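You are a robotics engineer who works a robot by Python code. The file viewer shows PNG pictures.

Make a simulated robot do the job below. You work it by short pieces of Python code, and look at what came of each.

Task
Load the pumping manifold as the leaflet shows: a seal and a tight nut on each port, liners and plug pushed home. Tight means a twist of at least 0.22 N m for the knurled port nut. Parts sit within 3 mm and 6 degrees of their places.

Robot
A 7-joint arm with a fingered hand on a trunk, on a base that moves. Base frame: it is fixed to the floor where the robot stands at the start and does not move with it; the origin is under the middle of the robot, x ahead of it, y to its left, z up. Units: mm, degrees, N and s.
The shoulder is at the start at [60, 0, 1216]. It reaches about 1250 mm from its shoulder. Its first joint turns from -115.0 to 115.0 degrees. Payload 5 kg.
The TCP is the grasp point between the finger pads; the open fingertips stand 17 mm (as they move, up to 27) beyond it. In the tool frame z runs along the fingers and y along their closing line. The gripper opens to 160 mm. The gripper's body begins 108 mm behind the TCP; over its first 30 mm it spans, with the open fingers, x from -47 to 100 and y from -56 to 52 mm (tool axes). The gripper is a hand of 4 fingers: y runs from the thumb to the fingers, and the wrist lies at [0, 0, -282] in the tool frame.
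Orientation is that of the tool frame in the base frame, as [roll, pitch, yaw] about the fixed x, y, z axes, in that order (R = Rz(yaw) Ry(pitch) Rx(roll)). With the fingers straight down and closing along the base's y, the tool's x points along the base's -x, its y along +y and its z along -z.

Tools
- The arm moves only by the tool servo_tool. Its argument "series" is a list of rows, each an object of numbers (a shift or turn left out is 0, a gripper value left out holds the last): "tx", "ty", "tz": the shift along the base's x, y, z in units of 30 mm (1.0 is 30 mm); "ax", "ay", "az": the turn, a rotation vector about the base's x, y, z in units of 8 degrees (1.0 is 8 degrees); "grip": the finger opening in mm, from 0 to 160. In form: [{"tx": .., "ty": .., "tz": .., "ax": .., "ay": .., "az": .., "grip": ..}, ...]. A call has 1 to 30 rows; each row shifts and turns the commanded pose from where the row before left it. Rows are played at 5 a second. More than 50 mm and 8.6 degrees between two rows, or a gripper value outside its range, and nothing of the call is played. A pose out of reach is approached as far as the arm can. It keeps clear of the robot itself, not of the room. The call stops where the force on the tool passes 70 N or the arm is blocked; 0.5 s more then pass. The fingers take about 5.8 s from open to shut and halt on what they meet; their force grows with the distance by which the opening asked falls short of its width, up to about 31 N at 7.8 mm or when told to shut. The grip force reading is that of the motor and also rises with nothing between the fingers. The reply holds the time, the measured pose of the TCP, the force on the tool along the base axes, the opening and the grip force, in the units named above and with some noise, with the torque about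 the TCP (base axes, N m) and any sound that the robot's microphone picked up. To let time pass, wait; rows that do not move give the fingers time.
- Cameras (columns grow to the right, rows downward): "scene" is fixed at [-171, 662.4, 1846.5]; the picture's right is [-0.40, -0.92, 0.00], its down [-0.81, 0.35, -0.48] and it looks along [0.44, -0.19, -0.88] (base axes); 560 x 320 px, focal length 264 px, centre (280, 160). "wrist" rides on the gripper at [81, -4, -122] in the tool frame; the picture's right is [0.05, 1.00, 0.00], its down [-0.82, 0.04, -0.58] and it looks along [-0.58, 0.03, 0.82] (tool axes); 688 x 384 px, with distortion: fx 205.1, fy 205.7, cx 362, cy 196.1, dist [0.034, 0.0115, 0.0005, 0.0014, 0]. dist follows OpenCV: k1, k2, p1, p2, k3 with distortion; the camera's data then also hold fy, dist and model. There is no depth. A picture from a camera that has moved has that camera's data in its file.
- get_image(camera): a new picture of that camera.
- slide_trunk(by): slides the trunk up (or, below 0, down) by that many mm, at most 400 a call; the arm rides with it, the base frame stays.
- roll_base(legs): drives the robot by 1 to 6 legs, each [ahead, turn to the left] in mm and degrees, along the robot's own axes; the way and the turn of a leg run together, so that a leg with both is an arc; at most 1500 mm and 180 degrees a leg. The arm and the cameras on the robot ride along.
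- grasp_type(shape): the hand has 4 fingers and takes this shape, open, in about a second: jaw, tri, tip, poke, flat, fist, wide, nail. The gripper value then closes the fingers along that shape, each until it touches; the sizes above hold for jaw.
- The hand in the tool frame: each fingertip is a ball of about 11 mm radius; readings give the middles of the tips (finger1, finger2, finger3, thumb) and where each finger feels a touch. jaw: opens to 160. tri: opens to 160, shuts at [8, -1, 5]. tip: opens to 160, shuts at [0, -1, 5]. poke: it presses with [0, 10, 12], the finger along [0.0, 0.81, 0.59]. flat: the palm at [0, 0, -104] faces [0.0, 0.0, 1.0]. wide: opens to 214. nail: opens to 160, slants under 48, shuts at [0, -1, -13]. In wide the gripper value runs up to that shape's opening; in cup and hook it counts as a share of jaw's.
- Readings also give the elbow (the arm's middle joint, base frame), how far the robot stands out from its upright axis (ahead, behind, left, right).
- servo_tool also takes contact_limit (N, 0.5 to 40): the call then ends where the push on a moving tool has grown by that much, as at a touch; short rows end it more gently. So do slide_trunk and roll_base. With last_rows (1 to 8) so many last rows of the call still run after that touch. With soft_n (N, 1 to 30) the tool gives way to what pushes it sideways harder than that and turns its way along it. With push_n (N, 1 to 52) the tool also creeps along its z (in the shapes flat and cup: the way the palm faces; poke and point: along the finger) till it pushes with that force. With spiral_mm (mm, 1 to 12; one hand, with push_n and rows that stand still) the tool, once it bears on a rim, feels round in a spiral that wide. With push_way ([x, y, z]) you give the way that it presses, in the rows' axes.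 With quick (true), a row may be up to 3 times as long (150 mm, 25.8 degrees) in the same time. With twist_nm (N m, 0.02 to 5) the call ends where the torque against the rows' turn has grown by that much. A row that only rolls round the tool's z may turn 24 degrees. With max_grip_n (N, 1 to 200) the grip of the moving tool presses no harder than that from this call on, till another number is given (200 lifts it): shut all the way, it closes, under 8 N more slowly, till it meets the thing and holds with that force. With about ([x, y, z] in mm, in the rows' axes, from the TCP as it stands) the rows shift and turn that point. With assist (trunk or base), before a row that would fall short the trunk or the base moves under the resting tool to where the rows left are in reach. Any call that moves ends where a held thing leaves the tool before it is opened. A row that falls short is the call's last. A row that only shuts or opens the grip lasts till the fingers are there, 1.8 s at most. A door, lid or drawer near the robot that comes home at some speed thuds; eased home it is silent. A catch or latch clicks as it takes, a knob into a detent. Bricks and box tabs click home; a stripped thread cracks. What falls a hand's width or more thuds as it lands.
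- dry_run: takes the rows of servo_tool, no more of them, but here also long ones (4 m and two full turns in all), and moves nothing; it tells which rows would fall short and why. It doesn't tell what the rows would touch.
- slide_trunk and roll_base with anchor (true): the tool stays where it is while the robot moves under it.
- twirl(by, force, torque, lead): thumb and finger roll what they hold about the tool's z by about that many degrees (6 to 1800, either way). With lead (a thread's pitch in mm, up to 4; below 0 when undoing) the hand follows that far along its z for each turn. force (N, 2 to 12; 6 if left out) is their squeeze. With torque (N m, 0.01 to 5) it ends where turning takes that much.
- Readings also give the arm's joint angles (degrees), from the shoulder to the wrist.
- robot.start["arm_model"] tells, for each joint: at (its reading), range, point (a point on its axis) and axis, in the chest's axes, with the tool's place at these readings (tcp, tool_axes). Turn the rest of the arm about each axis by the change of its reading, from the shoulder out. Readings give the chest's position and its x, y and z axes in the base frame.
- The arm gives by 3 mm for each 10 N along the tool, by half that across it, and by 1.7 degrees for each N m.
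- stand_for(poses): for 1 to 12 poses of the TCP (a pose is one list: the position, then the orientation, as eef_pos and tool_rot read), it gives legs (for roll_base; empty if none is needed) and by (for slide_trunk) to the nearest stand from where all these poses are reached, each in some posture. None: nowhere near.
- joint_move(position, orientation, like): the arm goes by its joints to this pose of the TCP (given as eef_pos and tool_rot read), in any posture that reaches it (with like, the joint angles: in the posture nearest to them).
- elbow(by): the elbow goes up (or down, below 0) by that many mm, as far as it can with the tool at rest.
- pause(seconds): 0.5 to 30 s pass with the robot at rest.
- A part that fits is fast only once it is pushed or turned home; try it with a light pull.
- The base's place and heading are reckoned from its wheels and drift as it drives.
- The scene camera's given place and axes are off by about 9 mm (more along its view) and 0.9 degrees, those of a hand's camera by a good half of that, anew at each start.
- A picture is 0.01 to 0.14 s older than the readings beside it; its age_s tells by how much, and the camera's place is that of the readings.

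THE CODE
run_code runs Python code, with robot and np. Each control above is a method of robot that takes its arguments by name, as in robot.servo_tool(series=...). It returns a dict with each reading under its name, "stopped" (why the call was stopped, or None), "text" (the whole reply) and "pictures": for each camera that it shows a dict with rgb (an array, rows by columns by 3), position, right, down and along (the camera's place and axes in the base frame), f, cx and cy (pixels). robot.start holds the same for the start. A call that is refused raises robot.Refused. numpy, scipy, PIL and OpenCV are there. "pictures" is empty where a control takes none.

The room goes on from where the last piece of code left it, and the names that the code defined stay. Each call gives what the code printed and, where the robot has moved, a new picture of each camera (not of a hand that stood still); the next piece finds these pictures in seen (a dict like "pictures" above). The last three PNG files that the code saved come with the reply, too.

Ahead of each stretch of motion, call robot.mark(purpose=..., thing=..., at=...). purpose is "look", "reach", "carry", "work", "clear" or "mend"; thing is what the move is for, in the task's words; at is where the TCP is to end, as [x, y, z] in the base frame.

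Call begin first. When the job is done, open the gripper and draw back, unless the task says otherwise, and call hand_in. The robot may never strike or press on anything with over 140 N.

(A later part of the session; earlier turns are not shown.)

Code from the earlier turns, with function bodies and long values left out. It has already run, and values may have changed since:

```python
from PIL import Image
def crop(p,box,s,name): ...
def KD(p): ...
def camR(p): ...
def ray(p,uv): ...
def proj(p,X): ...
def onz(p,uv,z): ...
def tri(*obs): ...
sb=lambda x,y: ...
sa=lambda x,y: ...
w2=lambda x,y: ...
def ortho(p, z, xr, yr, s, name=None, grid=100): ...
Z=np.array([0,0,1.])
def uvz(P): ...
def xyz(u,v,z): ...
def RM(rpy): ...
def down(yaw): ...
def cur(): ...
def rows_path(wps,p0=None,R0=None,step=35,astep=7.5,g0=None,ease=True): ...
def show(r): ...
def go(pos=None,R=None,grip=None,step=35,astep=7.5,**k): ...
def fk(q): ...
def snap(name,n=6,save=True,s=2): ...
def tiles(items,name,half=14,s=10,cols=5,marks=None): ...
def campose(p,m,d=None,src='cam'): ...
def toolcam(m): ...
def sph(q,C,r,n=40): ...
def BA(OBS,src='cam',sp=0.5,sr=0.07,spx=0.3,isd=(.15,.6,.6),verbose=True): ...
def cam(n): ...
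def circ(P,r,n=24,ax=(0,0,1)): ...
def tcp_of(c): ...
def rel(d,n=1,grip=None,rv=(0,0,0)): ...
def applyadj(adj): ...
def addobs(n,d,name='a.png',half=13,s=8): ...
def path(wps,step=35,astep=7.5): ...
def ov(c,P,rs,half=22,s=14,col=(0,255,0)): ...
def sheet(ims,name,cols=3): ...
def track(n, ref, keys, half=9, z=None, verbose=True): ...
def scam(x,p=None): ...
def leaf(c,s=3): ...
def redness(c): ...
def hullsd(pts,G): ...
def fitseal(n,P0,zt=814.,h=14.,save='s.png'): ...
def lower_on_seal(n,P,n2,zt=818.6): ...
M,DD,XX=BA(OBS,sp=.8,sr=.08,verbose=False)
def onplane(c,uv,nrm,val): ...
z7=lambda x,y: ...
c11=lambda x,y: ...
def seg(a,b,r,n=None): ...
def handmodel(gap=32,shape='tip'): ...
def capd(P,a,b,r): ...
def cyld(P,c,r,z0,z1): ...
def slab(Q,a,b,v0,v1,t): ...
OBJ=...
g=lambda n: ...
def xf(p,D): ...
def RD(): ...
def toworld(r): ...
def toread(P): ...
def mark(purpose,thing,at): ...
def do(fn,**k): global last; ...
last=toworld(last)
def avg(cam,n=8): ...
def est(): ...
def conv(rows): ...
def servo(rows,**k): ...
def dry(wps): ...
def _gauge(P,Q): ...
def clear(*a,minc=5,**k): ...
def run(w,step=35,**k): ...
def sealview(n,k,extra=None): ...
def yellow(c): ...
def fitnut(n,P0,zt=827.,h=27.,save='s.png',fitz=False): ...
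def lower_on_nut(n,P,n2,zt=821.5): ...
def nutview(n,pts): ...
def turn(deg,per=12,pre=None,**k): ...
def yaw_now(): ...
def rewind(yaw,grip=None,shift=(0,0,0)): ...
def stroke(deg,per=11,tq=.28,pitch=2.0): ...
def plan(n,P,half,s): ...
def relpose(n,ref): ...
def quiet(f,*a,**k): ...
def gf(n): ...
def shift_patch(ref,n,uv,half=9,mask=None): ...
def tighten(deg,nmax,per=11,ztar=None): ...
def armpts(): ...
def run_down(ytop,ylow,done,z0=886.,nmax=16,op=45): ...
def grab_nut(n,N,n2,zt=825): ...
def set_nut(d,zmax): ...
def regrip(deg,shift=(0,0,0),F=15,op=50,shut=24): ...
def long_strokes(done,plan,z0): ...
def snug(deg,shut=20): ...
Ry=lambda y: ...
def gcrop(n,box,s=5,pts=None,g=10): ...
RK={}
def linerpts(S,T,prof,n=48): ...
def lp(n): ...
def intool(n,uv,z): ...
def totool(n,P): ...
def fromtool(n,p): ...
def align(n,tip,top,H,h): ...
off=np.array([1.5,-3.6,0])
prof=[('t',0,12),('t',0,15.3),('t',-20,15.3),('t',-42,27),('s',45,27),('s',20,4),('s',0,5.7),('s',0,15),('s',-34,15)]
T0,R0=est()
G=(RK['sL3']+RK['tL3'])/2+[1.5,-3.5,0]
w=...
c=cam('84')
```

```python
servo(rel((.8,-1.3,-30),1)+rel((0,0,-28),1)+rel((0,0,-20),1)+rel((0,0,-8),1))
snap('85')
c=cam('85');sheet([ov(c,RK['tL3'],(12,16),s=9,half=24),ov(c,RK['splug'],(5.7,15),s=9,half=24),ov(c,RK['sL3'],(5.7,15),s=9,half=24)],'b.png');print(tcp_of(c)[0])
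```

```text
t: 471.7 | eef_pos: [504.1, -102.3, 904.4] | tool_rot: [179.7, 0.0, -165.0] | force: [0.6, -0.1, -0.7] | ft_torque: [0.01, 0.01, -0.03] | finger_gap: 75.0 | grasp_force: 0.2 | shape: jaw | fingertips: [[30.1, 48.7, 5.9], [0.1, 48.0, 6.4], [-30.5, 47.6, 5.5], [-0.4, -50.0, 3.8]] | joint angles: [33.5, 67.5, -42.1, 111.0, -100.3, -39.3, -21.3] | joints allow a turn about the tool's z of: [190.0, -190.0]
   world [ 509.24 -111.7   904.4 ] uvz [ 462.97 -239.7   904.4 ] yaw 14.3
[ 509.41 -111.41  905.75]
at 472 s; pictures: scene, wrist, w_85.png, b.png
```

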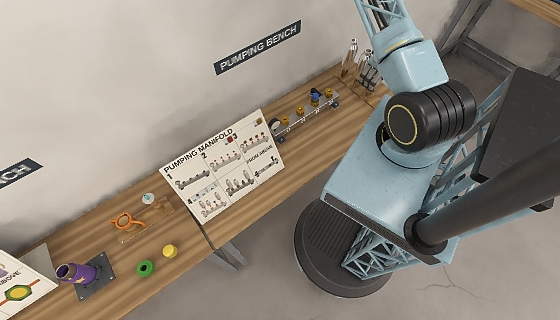

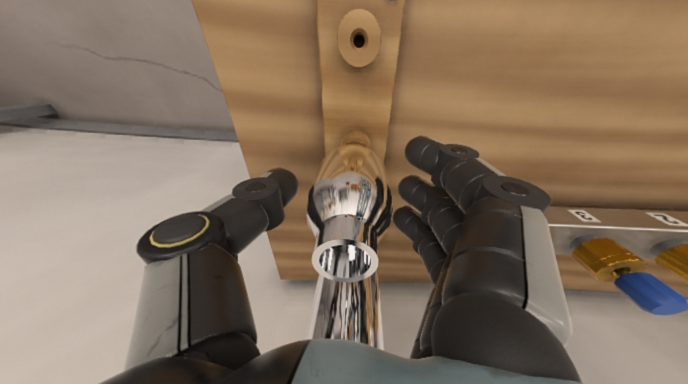

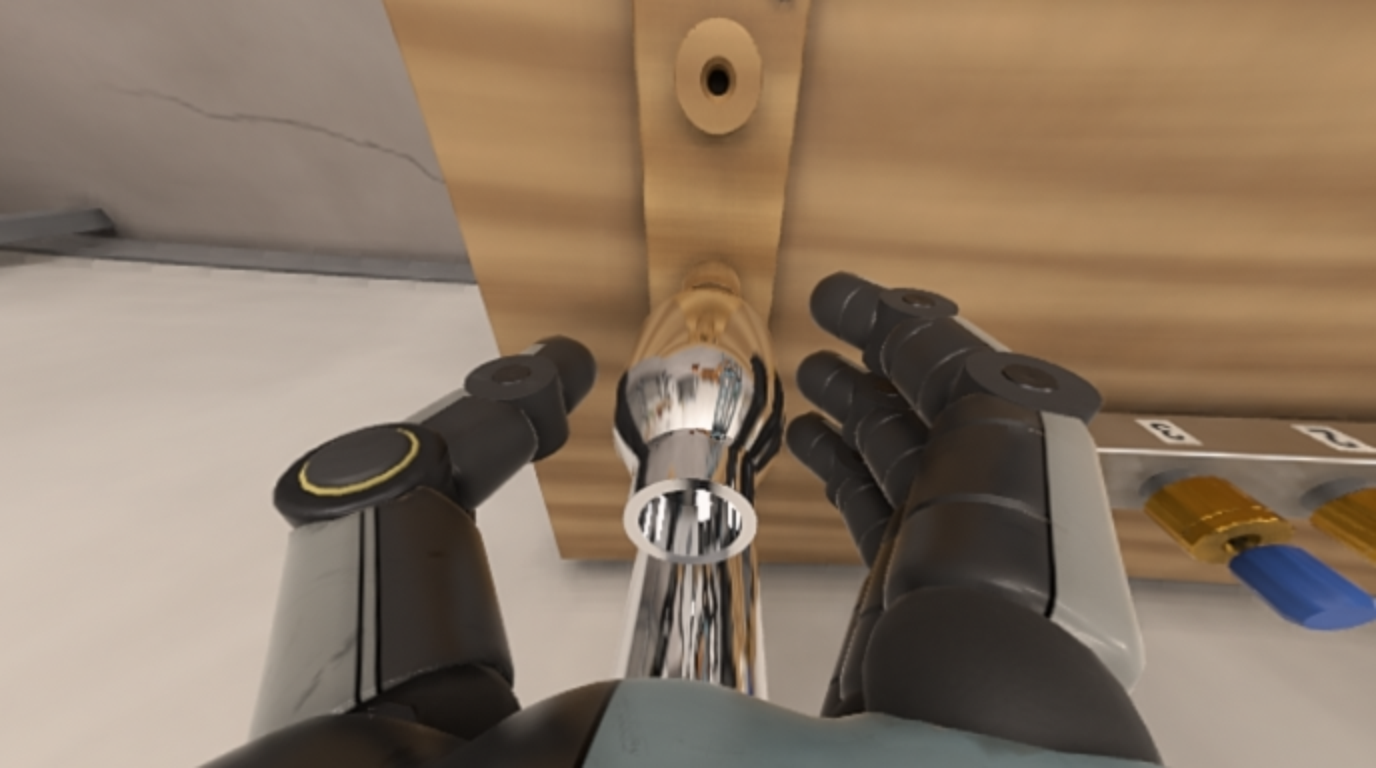

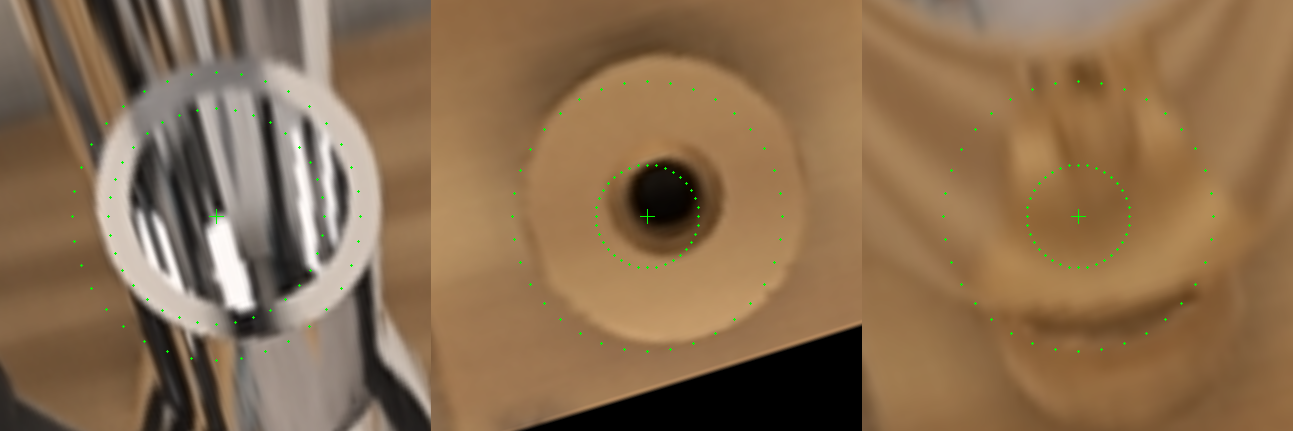

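```python
servo(rel((0,0,0),1,grip=24),max_grip_n=12)
snap('86')
c=cam('86');sheet([ov(c,RK['tL3'],(12,16),s=9,half=24),ov(c,RK['splug'],(5.7,15),s=9,half=24),ov(c,RK['sL3'],(5.7,15),s=9,half=24)],'b.png');print(tcp_of(c)[0])
```

```text
t: 473.2 | eef_pos: [504.3, -102.5, 904.1] | tool_rot: [179.8, 0.1, -165.0] | force: [-0.1, 0.9, -0.3] | mean force: [0.17, -0.36, 0.02] | ft_torque: [0.01, 0.01, 0.0] | finger_gap: 44.5 | grasp_force: 12.5 | shape: jaw | fingertips: [[30.1, 27.1, 5.6], [-0.3, 40.1, 7.1], [-30.3, 27.1, 5.0], [0.2, -34.6, 4.4]] | touch: [-, [0.2, 32.6, 6.4], -, [-1.3, -24.5, 4.6]] | joint angles: [33.5, 67.5, -42.1, 111.0, -100.2, -39.3, -21.3] | joints allow a turn about the tool's z of: [190.0, -190.0]
   world [ 509.43 -111.9   904.1 ] uvz [ 463.11 -239.94  904.1 ] yaw 14.3
[ 509.62 -111.54  905.46]
at 473 s; pictures: scene, wrist, w_86.png, b.png
```

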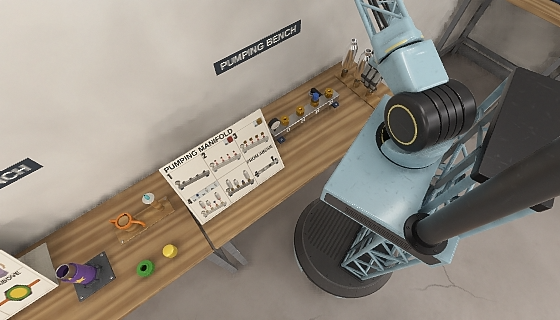

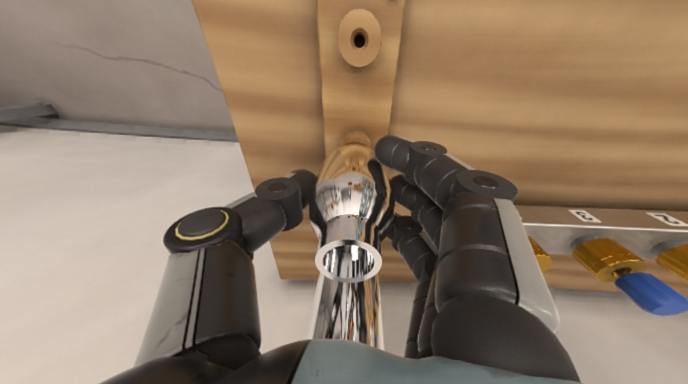

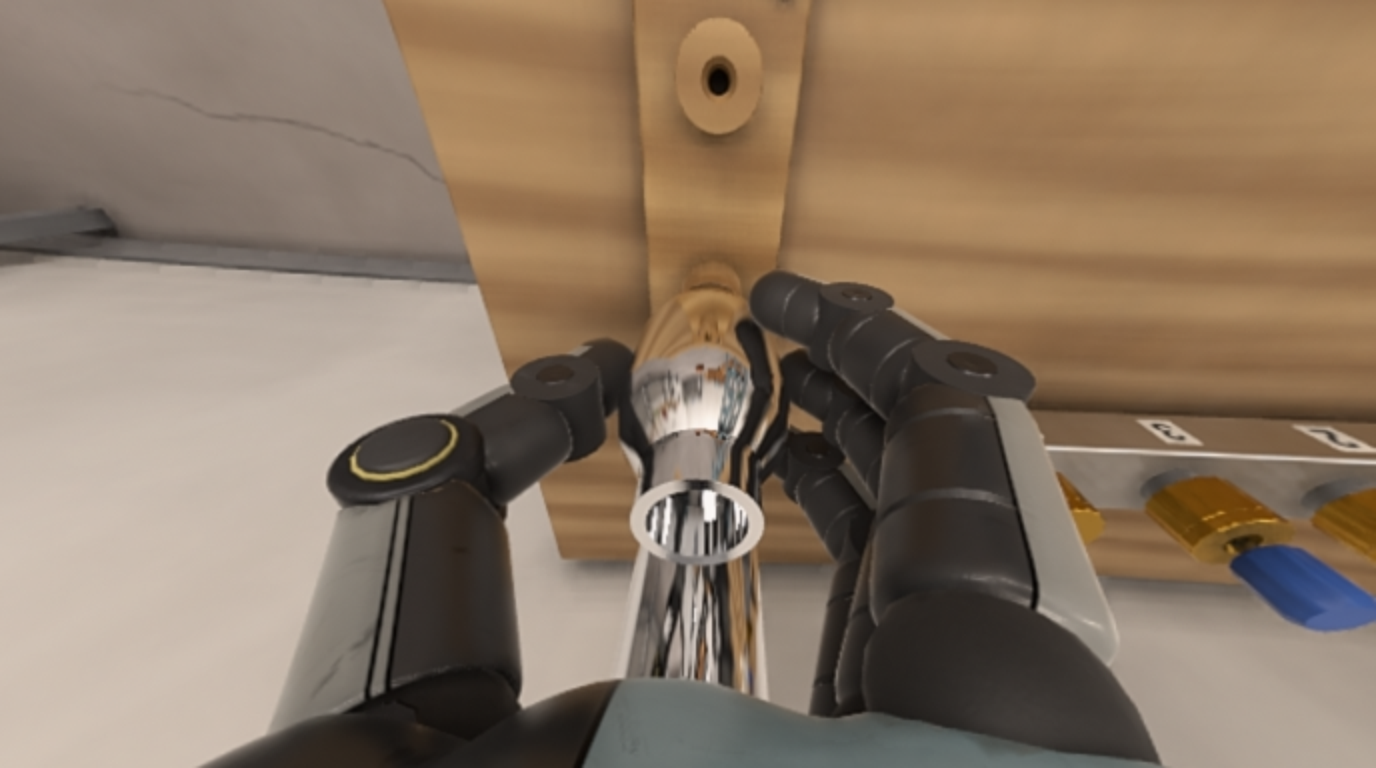

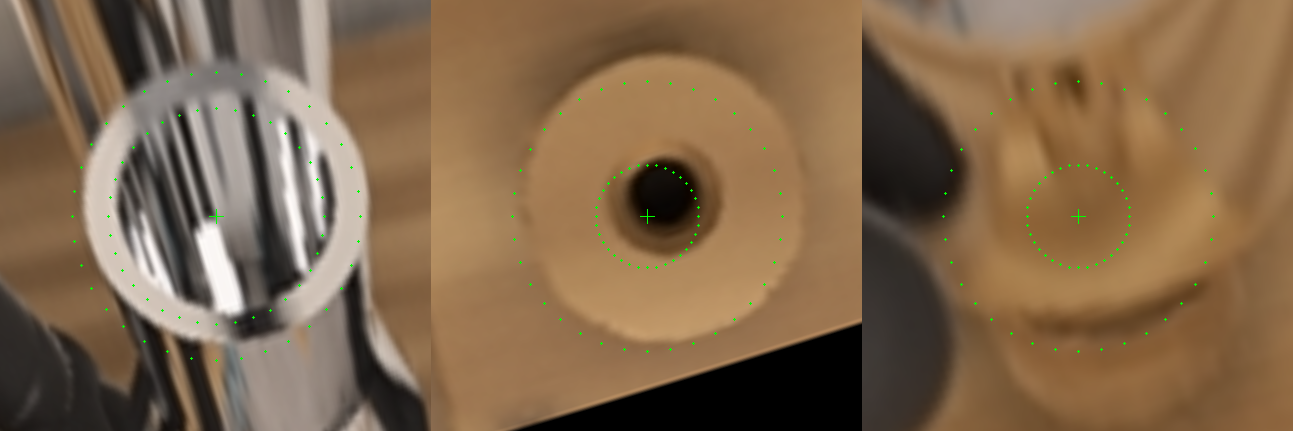

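```python
TIP=totool('86',np.array([510.9,-108.0,811.5]));TOP=totool('86',np.array([507.8,-109.4,967.5]));print(TIP,TOP)
for k in ('L3','L3n'): OBJ.pop(k,None)
T0,R0=est()
tgt=XX['p2']+[0,-1,0]-down(15).apply([TIP[0],TIP[1],0]);tgt[2]=888+TIP[2]+16
w=[(T0+[0,0,12],None,22,6),(T0+[0,0,48],None,None,12),(xyz(460,-205,985),None,None,25),(xyz(465,-110,1008),None,None),(xyz(495,55,1012),down(15),None),(xyz(555,128,1008),down(15),None,30),(tgt,down(15),None,10)]
held=seg((0,3,-20),(0,3,18),27)+seg((0,3,40),TIP,5)
assert clear(w,gap=45,shape='jaw',held=held,skip=('sL3',)) and dry(w)
mark('carry','short liner',tgt-[0,0,54])
servo(path(w))
snap('87')
sheet([gcrop('86',(300,115,400,290),6),gcrop('87',(300,115,400,290),6)],'a.png',cols=2)
c=cam('87');sheet([ov(c,XX[k]+18*Z,(7.5,19.5),s=9,half=24) for k in ('p1','p2','p4')]+[ov(c,XX['p2']-9*Z,(19.5,),s=9,half=24),ov(c,XX['p3']+52.5*Z,(10.5,),s=9,half=24),ov(c,fromtool('87',TOP),(12,16),s=9,half=24)],'b.png');print(tcp_of(c)[0],fromtool('87',TIP))
```

```text
[-2.17  2.61 93.98] [  1.29   2.85 -62.02]
clearance {'L2': (23.5, 'f3', 0, 0.0), 'p2': (10.0, 'held', 6, 1.0)}
every row is in reach
t: 478.0 | eef_pos: [502.2, 288.3, 1002.6] | tool_rot: [179.9, 0.1, -164.2] | force: [-0.1, -0.6, -0.9] | ft_torque: [-0.02, 0.02, 0.02] | finger_gap: 42.2 | grasp_force: 11.8 | shape: jaw | fingertips: [[30.1, 24.7, 4.9], [0.4, 38.6, 7.2], [-29.5, 24.7, 5.5], [0.2, -34.6, 4.4]] | touch: [[23.1, 18.3, 3.8], [0.4, 31.6, 7.4], -, [-0.5, -23.6, 4.2]] | joint angles: [-9.6, 50.8, -41.2, 128.6, -104.2, -31.9, 14.6] | joints allow a turn about the tool's z of: [160.0, -230.0]
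   world [ 512.38  278.89 1002.6 ] uvz [ 567.1   136.77 1002.6 ] yaw 15.1
[ 512.97  277.61 1002.43] [514.22 280.95 908.46]
at 478 s; pictures: scene, wrist, w_87.png, a.png, b.png
```

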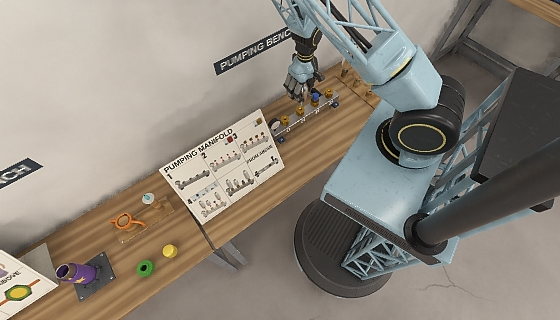

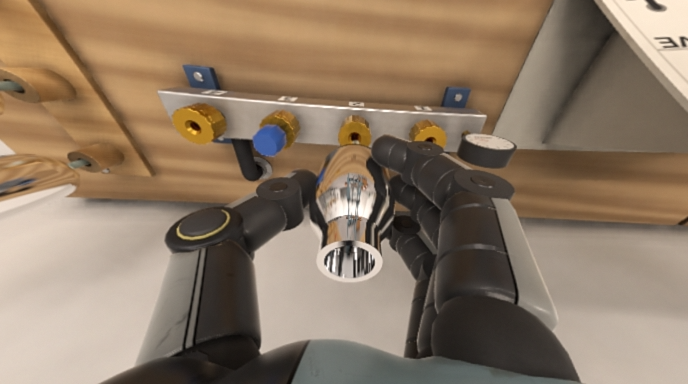

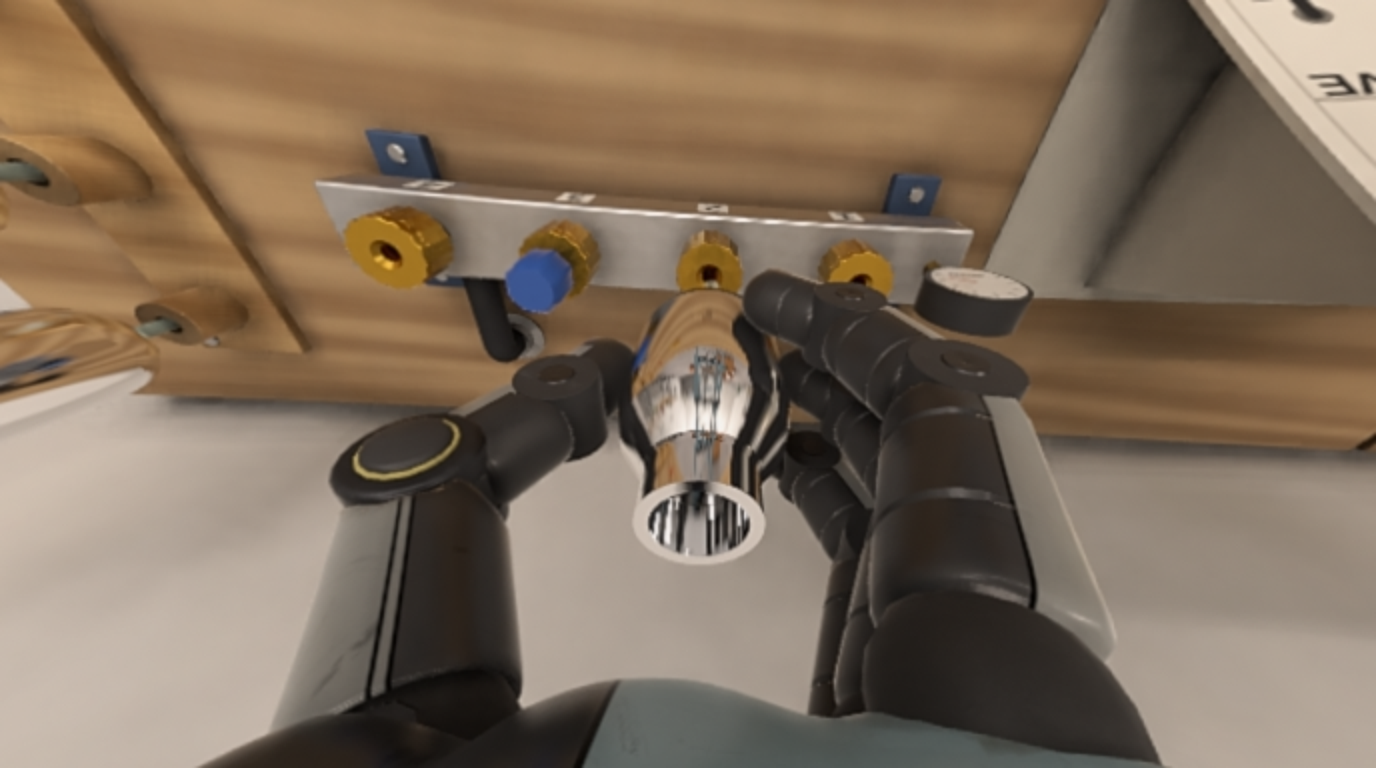

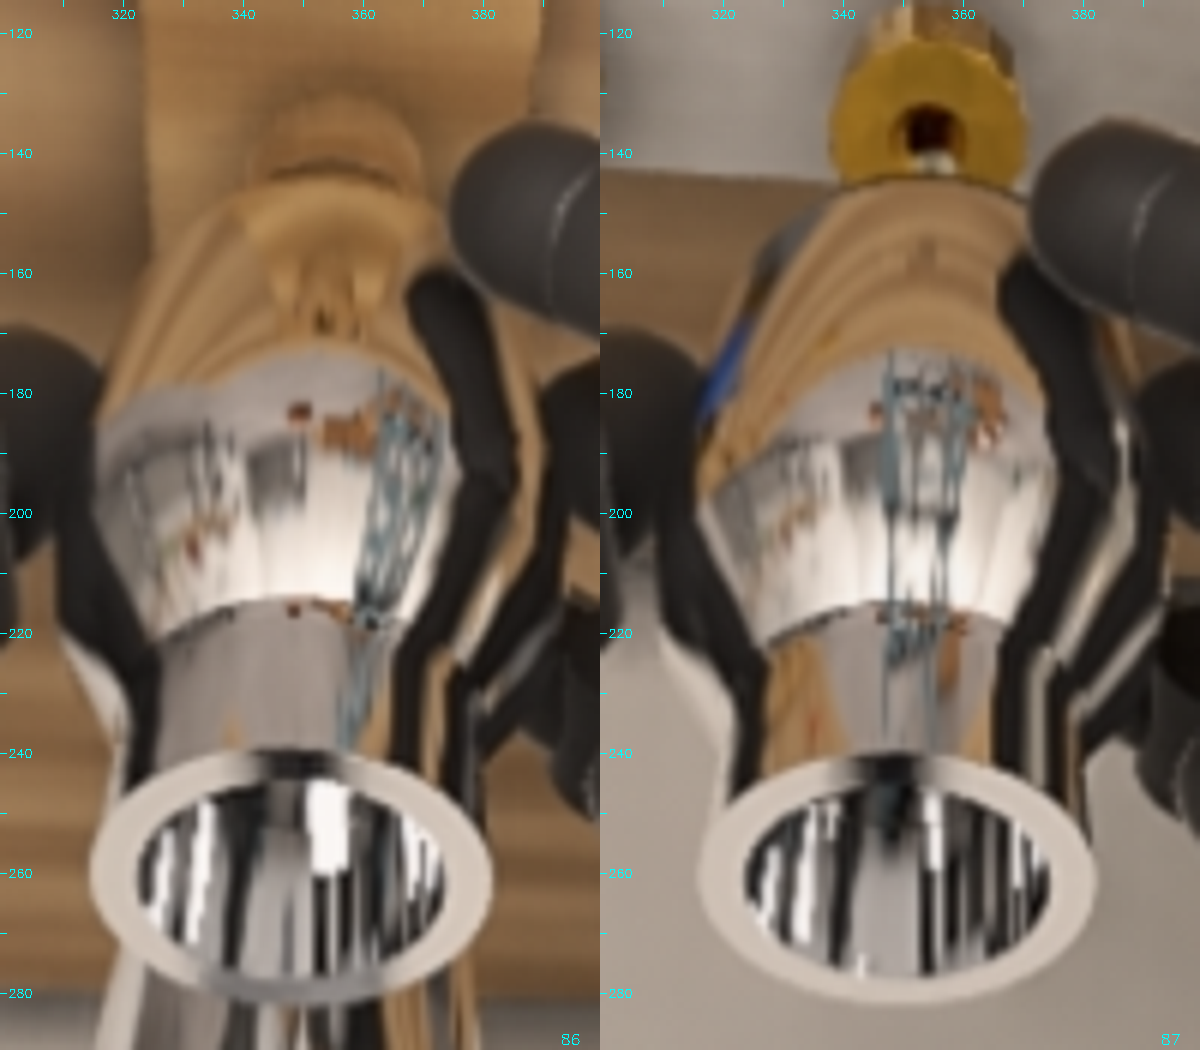

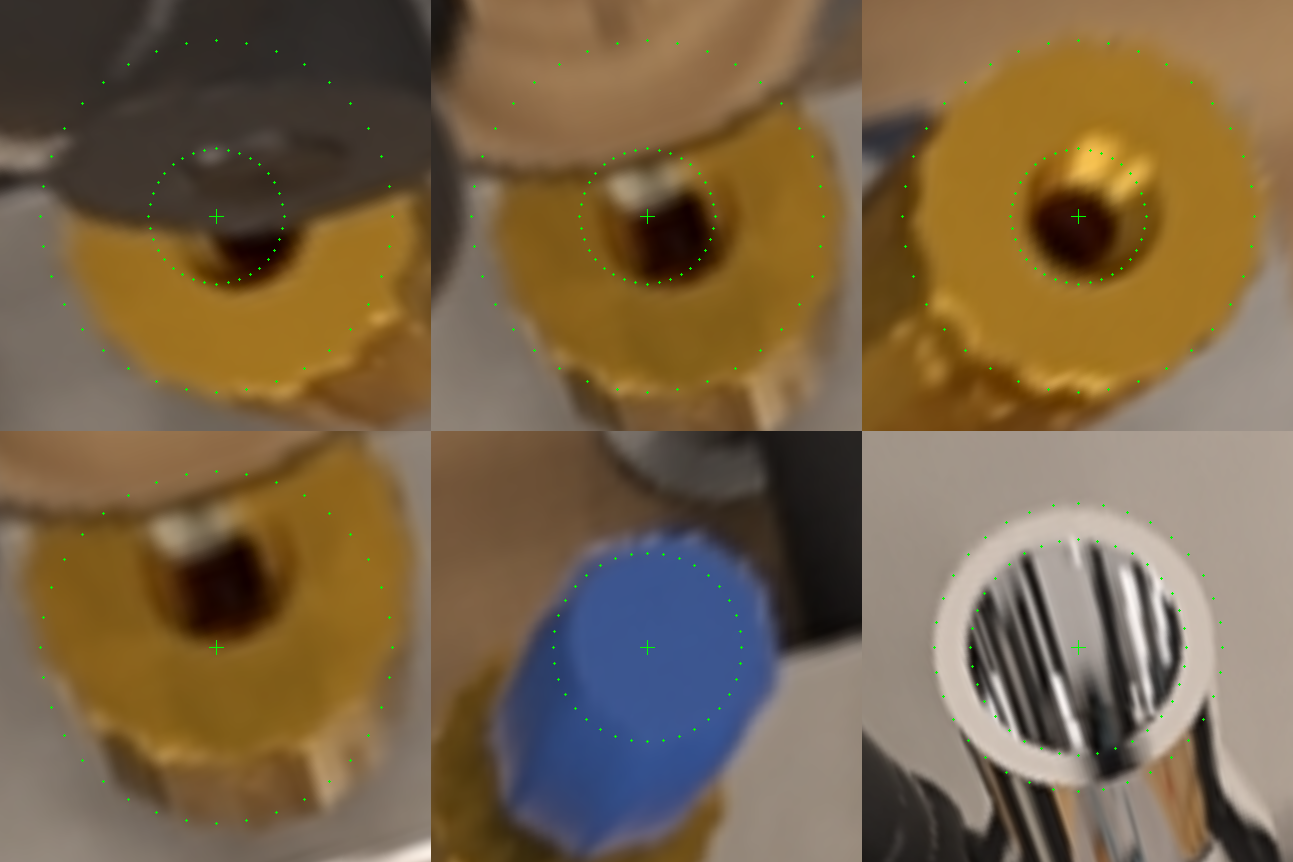

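```python
print(intool('87',(355,139.6),94.5)-[4,0,0], proj(c,fromtool('87',TIP)))
H=XX['p2']+18*Z+[0,-2.3,0];print(totool('87',H))
Image.fromarray(gcrop('87',(335,115,375,155),20,proj(c,np.vstack([circ(fromtool('87',TIP),4,24),circ(H,7.5,30),circ(H,19.5,60)])),g=5)).save('a.png')
```

```text
[ 0.35  2.39 94.5 ] [[355.   145.57]]
[ -1.5    1.22 114.34]
at 478 s; pictures: a.png
```

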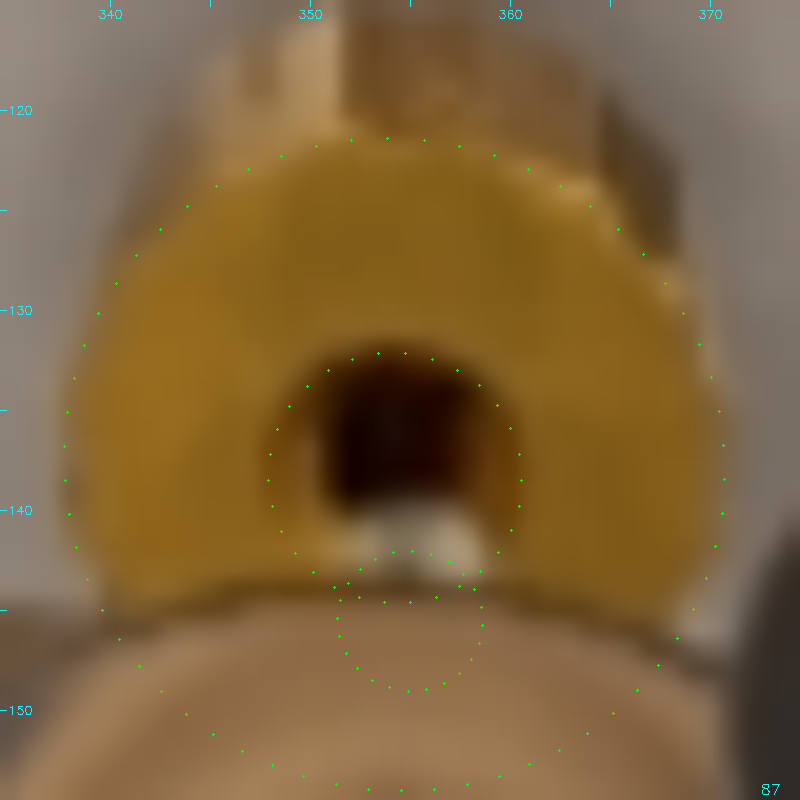

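```python
TIP=np.array([-.8,2.4,97.5]);TOP=np.array([1.0,3.2,-61.5])
d,rv=align('87',TIP,TOP,H,7)
servo(rel(d,2,rv=rv)+rel((0,0,-34),13),contact_limit=3)
snap('88',save=False)
c=cam('88');sheet([ov(c,XX[k]+18*Z,(7.5,19.5),s=9,half=24) for k in ('p1','p2','p4')]+[ov(c,XX['p2']-9*Z,(19.5,),s=9,half=24),ov(c,XX['p3']+52.5*Z,(10.5,),s=9,half=24),ov(c,fromtool('88',TOP),(12,16),s=9,half=24)],'b.png');print(tcp_of(c)[0],fromtool('88',TIP),fromtool('88',TOP))
```

```text
shift [ 1.97 -0.82 -9.84] turn [-0.05  0.59  0.  ]
t: 481.4 | eef_pos: [504.0, 286.7, 956.9] | tool_rot: [179.9, -0.7, -164.3] | force: [0.1, -0.5, -1.3] | ft_torque: [0.0, 0.01, 0.0] | finger_gap: 42.3 | grasp_force: 11.9 | shape: jaw | fingertips: [[29.5, 25.4, 4.8], [0.4, 38.6, 7.2], [-29.5, 24.7, 5.5], [0.2, -34.6, 4.4]] | touch: [-, [-0.2, 30.9, 7.6], -, [-0.8, -23.9, 4.1]] | joint angles: [-6.6, 55.5, -37.3, 126.5, -98.8, -30.4, 10.3] | joints allow a turn about the tool's z of: [160.0, -230.0]
   world [514.16 277.27 956.9 ] uvz [568.4  134.74 956.9 ] yaw 15.0
[514.78 277.57 957.75] [513.65 279.92 860.25] [ 513.79  280.51 1019.26]
at 481 s; pictures: scene, wrist, b.png
```

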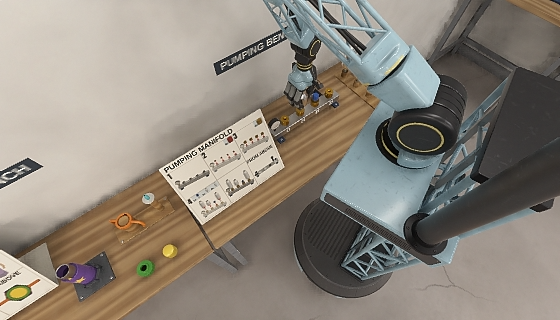

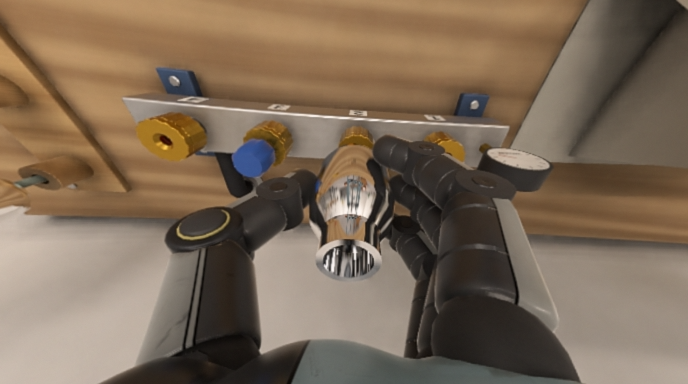

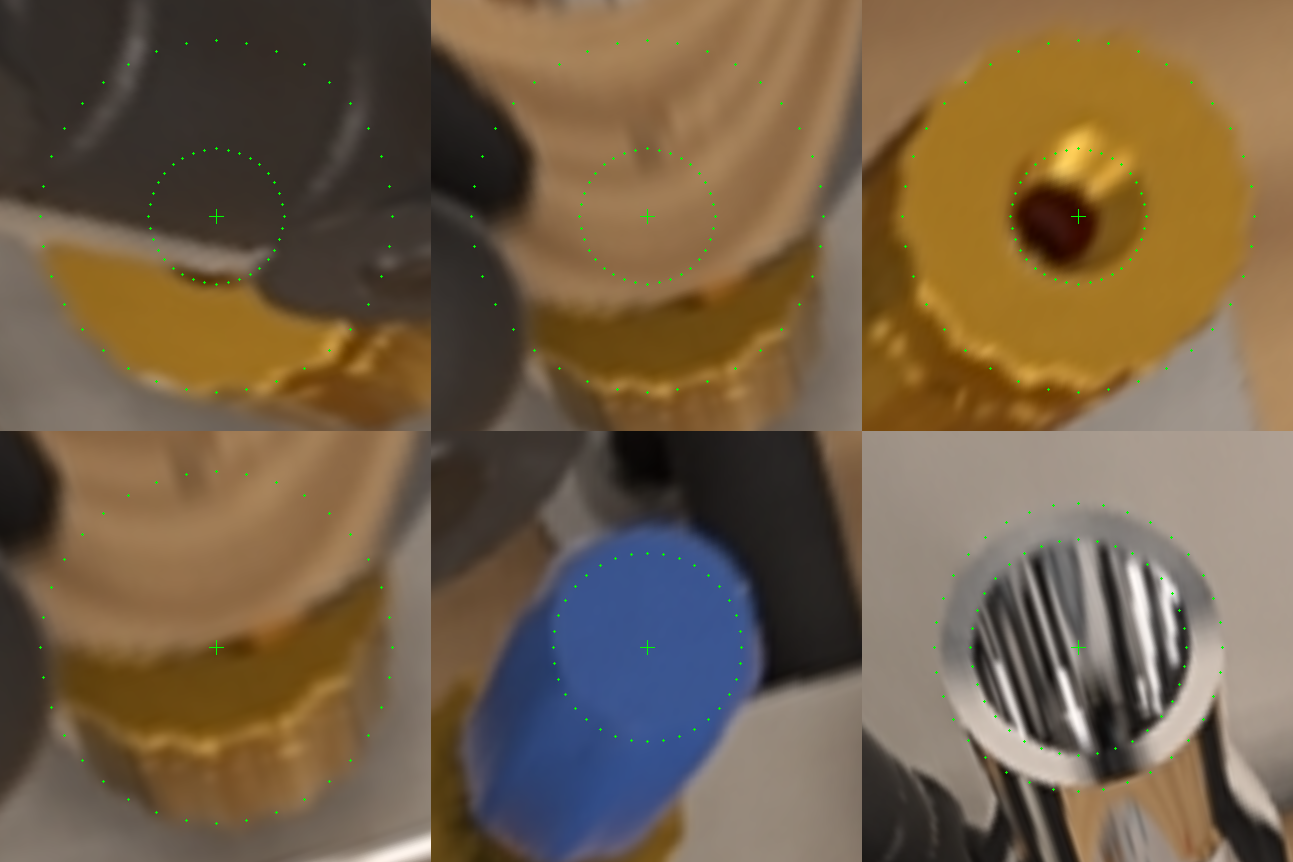

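```python
mark('work','short liner',last['eef_pos']-12*Z)
r=servo(rel((.4,.8,-4),2)+rel((0,0,-15),9),contact_limit=6)
snap('89',save=False)
def portview(n,k):
    c=cam(n);sheet([ov(c,XX[k]+18*Z,(7.5,19.5),s=9,half=24),ov(c,XX[k]-9*Z,(19.5,),s=9,half=24),ov(c,fromtool(n,TOP),(12,16),s=9,half=24)],'b.png');print(tcp_of(c)[0],'tip',fromtool(n,TIP)-XX[k]*[1,1,0],'top',fromtool(n,TOP)-XX[k]*[1,1,0])
portview('89','p2')
```

```text
t: 483.5 | eef_pos: [502.9, 288.1, 944.8] | tool_rot: [-179.9, -0.7, -164.2] | force: [-2.0, -2.4, 0.2] | ft_torque: [-0.11, -0.02, -0.01] | finger_gap: 42.9 | grasp_force: 12.4 | shape: jaw | fingertips: [[29.5, 25.4, 4.8], [0.4, 38.6, 7.2], [-29.5, 24.7, 5.5], [0.2, -34.6, 4.4]] | touch: [-, [1.2, 30.6, 7.0], -, [0.1, -24.5, 4.7]] | joint angles: [-6.3, 56.5, -36.3, 126.1, -97.2, -29.8, 9.5] | joints allow a turn about the tool's z of: [160.0, -230.0] | heard: snap | stopped in row 8: the force on the tool changed by as much as was asked; the commanded pose now lies on the row's line, as far along as the tool got
STOPPED: stopped in row 8: the force on the tool changed by as much as was asked; the commanded pose now lies on the row's line, as far along as the tool got
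   world [513.08 278.68 944.8 ] uvz [567.72 136.39 944.8 ] yaw 15.1
[513.96 277.69 946.15] tip [ -1.22  -2.08 848.65] top [  -0.82   -0.97 1007.65]
at 484 s; pictures: scene, wrist, b.png
```

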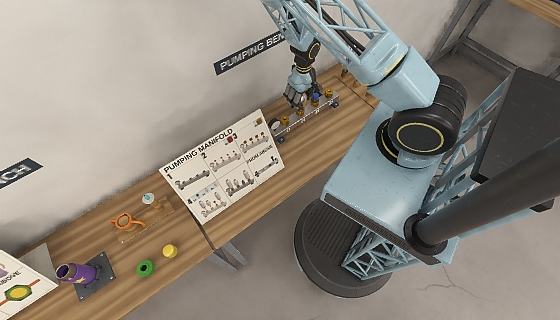

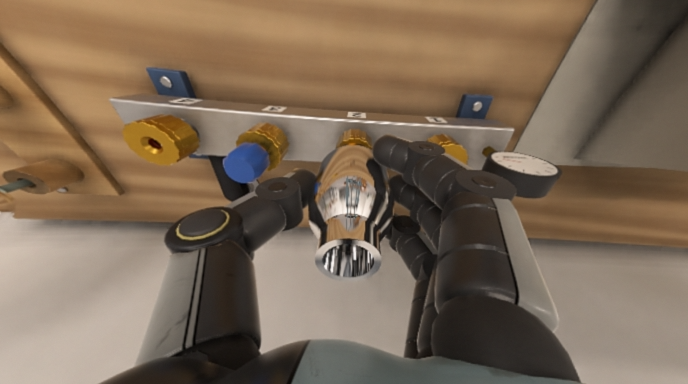

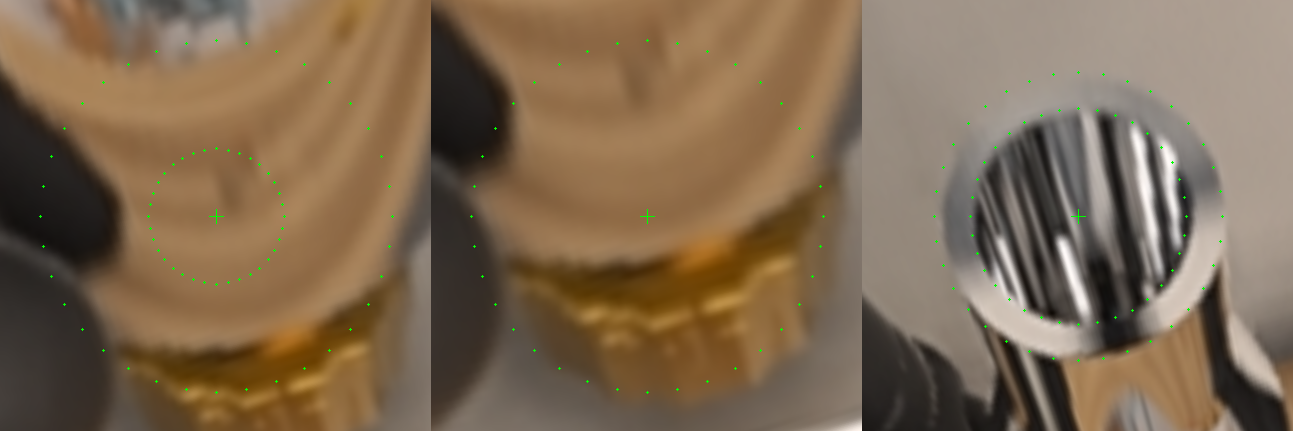

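```python
def press_pull(up=4.8):
    F=RD().apply(np.array(last['force']));sh=np.clip(F/5,-.8,.8);sh[2]=0
    servo(rel(sh,1)+rel((0,0,0),4),push_n=9)
    servo(rel((0,0,up),3)+rel((0,0,0),3))
press_pull(5.2)
snap('90',save=False);portview('90','p2')
```

```text
t: 484.8 | eef_pos: [503.4, 287.5, 946.1] | tool_rot: [-179.9, -0.6, -164.2] | force: [-1.3, -0.5, 8.9] | mean force: [-1.43, -1.43, 6.95] | ft_torque: [-0.06, 0.02, -0.01] | finger_gap: 42.6 | grasp_force: 11.9 | shape: jaw | fingertips: [[29.5, 25.4, 4.8], [0.4, 38.6, 7.2], [-29.5, 24.7, 5.5], [0.2, -34.6, 4.4]] | touch: [-, [1.8, 31.6, 7.2], -, [0.1, -24.5, 5.0]] | joint angles: [-6.1, 56.6, -36.2, 126.1, -96.9, -29.7, 9.1] | joints allow a turn about the tool's z of: [160.0, -230.0]
   world [513.57 278.07 946.1 ] uvz [568.04 135.68 946.1 ] yaw 15.1
t: 486.1 | eef_pos: [504.7, 288.1, 945.6] | tool_rot: [-179.9, -0.7, -164.2] | force: [-0.5, -1.2, -2.2] | mean force: [-0.32, -1.66, -2.43] | ft_torque: [-0.14, 0.0, -0.03] | finger_gap: 42.5 | grasp_force: 11.9 | shape: jaw | fingertips: [[29.5, 25.4, 4.8], [0.4, 38.6, 7.2], [-29.5, 24.7, 5.5], [0.2, -34.6, 4.4]] | touch: [-, [1.0, 31.3, 7.3], -, [-0.3, -23.7, 4.6]] | joint angles: [-6.2, 56.5, -36.3, 126.2, -97.2, -29.7, 9.4] | joints allow a turn about the tool's z of: [160.0, -230.0]
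   world [514.88 278.66 945.6 ] uvz [569.46 135.9  945.6 ] yaw 15.1
[513.84 277.68 946.36] tip [ -1.33  -2.04 848.86] top [  -0.94   -1.01 1007.87]
at 486 s; pictures: scene, wrist, b.png
```

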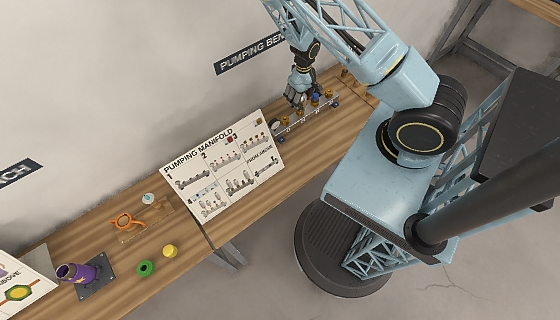

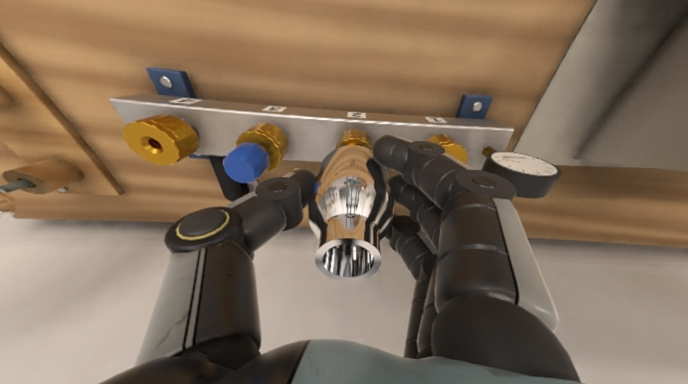

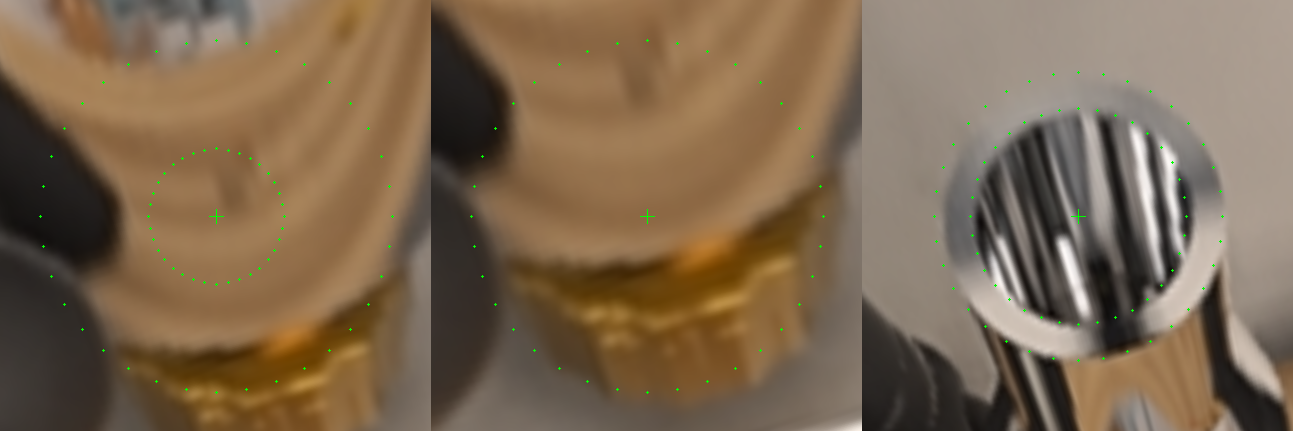

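```python
OBJ['L3']=(XX['p2'],28,900,981);OBJ['L3n']=(XX['p2'],16.5,981,1009)
for y in (15,45,60,75,90,104):
    P=XX['p1']*[1,1,0]-down(y).apply([0,3,0])
    print(y,end=' ');clear([(P+[0,0,986],down(y))],gap=72,shape='jaw',start=(P+[0,0,1060],down(y)))
T0,R0=est()
G=(RK['sL2']*.4+RK['tL2']*.6)+[2,-3.8,0]
w=[(T0+[0,0,20],None,72,12),(T0+[0,0,90],down(15),None,28),(xyz(563,80,1062),None,76),(xyz(552,-190,1066),down(14),76),(G*[1,1,0]+[0,0,1054],down(14),76,22)]
print(clear(w,gap=74,shape='jaw',skip=('L3',)));print(dry(w));print(len(path(w)))
print(dry(w+[(G*[1,1,0]+[0,0,946],None,None)]))
```

```text
15 clearance {'L3n': (-7.1, 'thumb', 0, 1.0), 'L3': (-2.9, 'thumb', 0, 1.0)}
45 clearance {'L3n': (15.4, 'thumb', 0, 1.0), 'L3': (11.7, 'thumb', 0, 1.0)}
60 clearance {'L3': (24.5, 'thumb', 0, 1.0)}
75 clearance {}
90 clearance {}
104 clearance {}
clearance {'plug': (16.5, 'thumb', 0, 0.0), 'L3n': (16.9, 'f2', 1, 0.69), 'L2n': (17.1, 'thumb', 4, 0.44)}
True
every row is in reach
True
18
every row is in reach
True
at 486 s; pictures: scene, wrist
```

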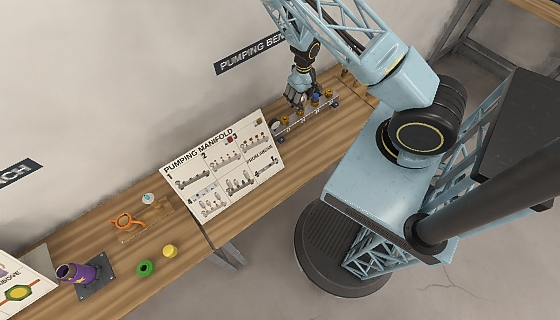

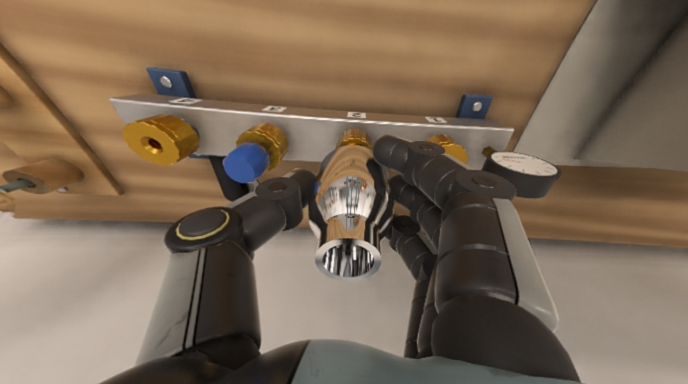

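```python
mark('clear','short liner',T0+[0,0,90])
servo(rel((0,0,0),1,grip=70))
assert last['finger_gap']>64 and min(t[1] for t in last['fingertips'][:3])>38
mark('reach','tall liner',G*[1,1,0]+[0,0,946])
servo(path(w))
snap('91')
def rackview(n,k,ks):
    c=cam(n);sheet([ov(c,RK['t'+k],(12,16),s=9,half=24),ov(c,RK['s'+ks],(5.7,15),s=9,half=24),ov(c,RK['s'+k],(5.7,15),s=9,half=24)],'b.png');print(tcp_of(c)[0])
rackview('91','L2','L3')
```

```text
t: 487.8 | eef_pos: [504.6, 287.3, 947.1] | tool_rot: [179.9, -0.7, -164.2] | force: [-0.4, 0.1, -0.2] | mean force: [-0.13, -0.32, -0.75] | ft_torque: [0.0, 0.02, -0.02] | finger_gap: 70.2 | grasp_force: 0.0 | shape: jaw | fingertips: [[30.9, 44.8, 5.2], [0.2, 48.3, 5.6], [-30.5, 44.6, 5.8], [0.0, -46.7, 4.0]] | joint angles: [-6.2, 56.4, -36.3, 126.2, -97.3, -29.9, 9.4] | joints allow a turn about the tool's z of: [160.0, -230.0]
   world [514.77 277.86 947.1 ] uvz [569.14 135.16 947.1 ] yaw 15.1
t: 491.9 | eef_pos: [588.2, -78.3, 1055.0] | tool_rot: [180.0, 0.0, -165.1] | force: [-0.9, -0.5, 0.9] | ft_torque: [0.01, 0.02, 0.01] | finger_gap: 75.5 | grasp_force: 0.0 | shape: jaw | fingertips: [[29.4, 48.7, 5.9], [0.2, 48.3, 5.6], [-30.2, 48.2, 6.1], [-0.1, -51.5, 3.7]] | joint angles: [25.0, 57.3, -50.7, 106.1, -119.6, -48.6, 0.5] | joints allow a turn about the tool's z of: [180.0, -200.0]
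   world [ 593.64  -88.79 1055.  ] uvz [ 550.43 -239.41 1055.  ] yaw 14.2
[ 594.78  -90.76 1055.88]
at 492 s; pictures: scene, wrist, w_91.png, b.png
```

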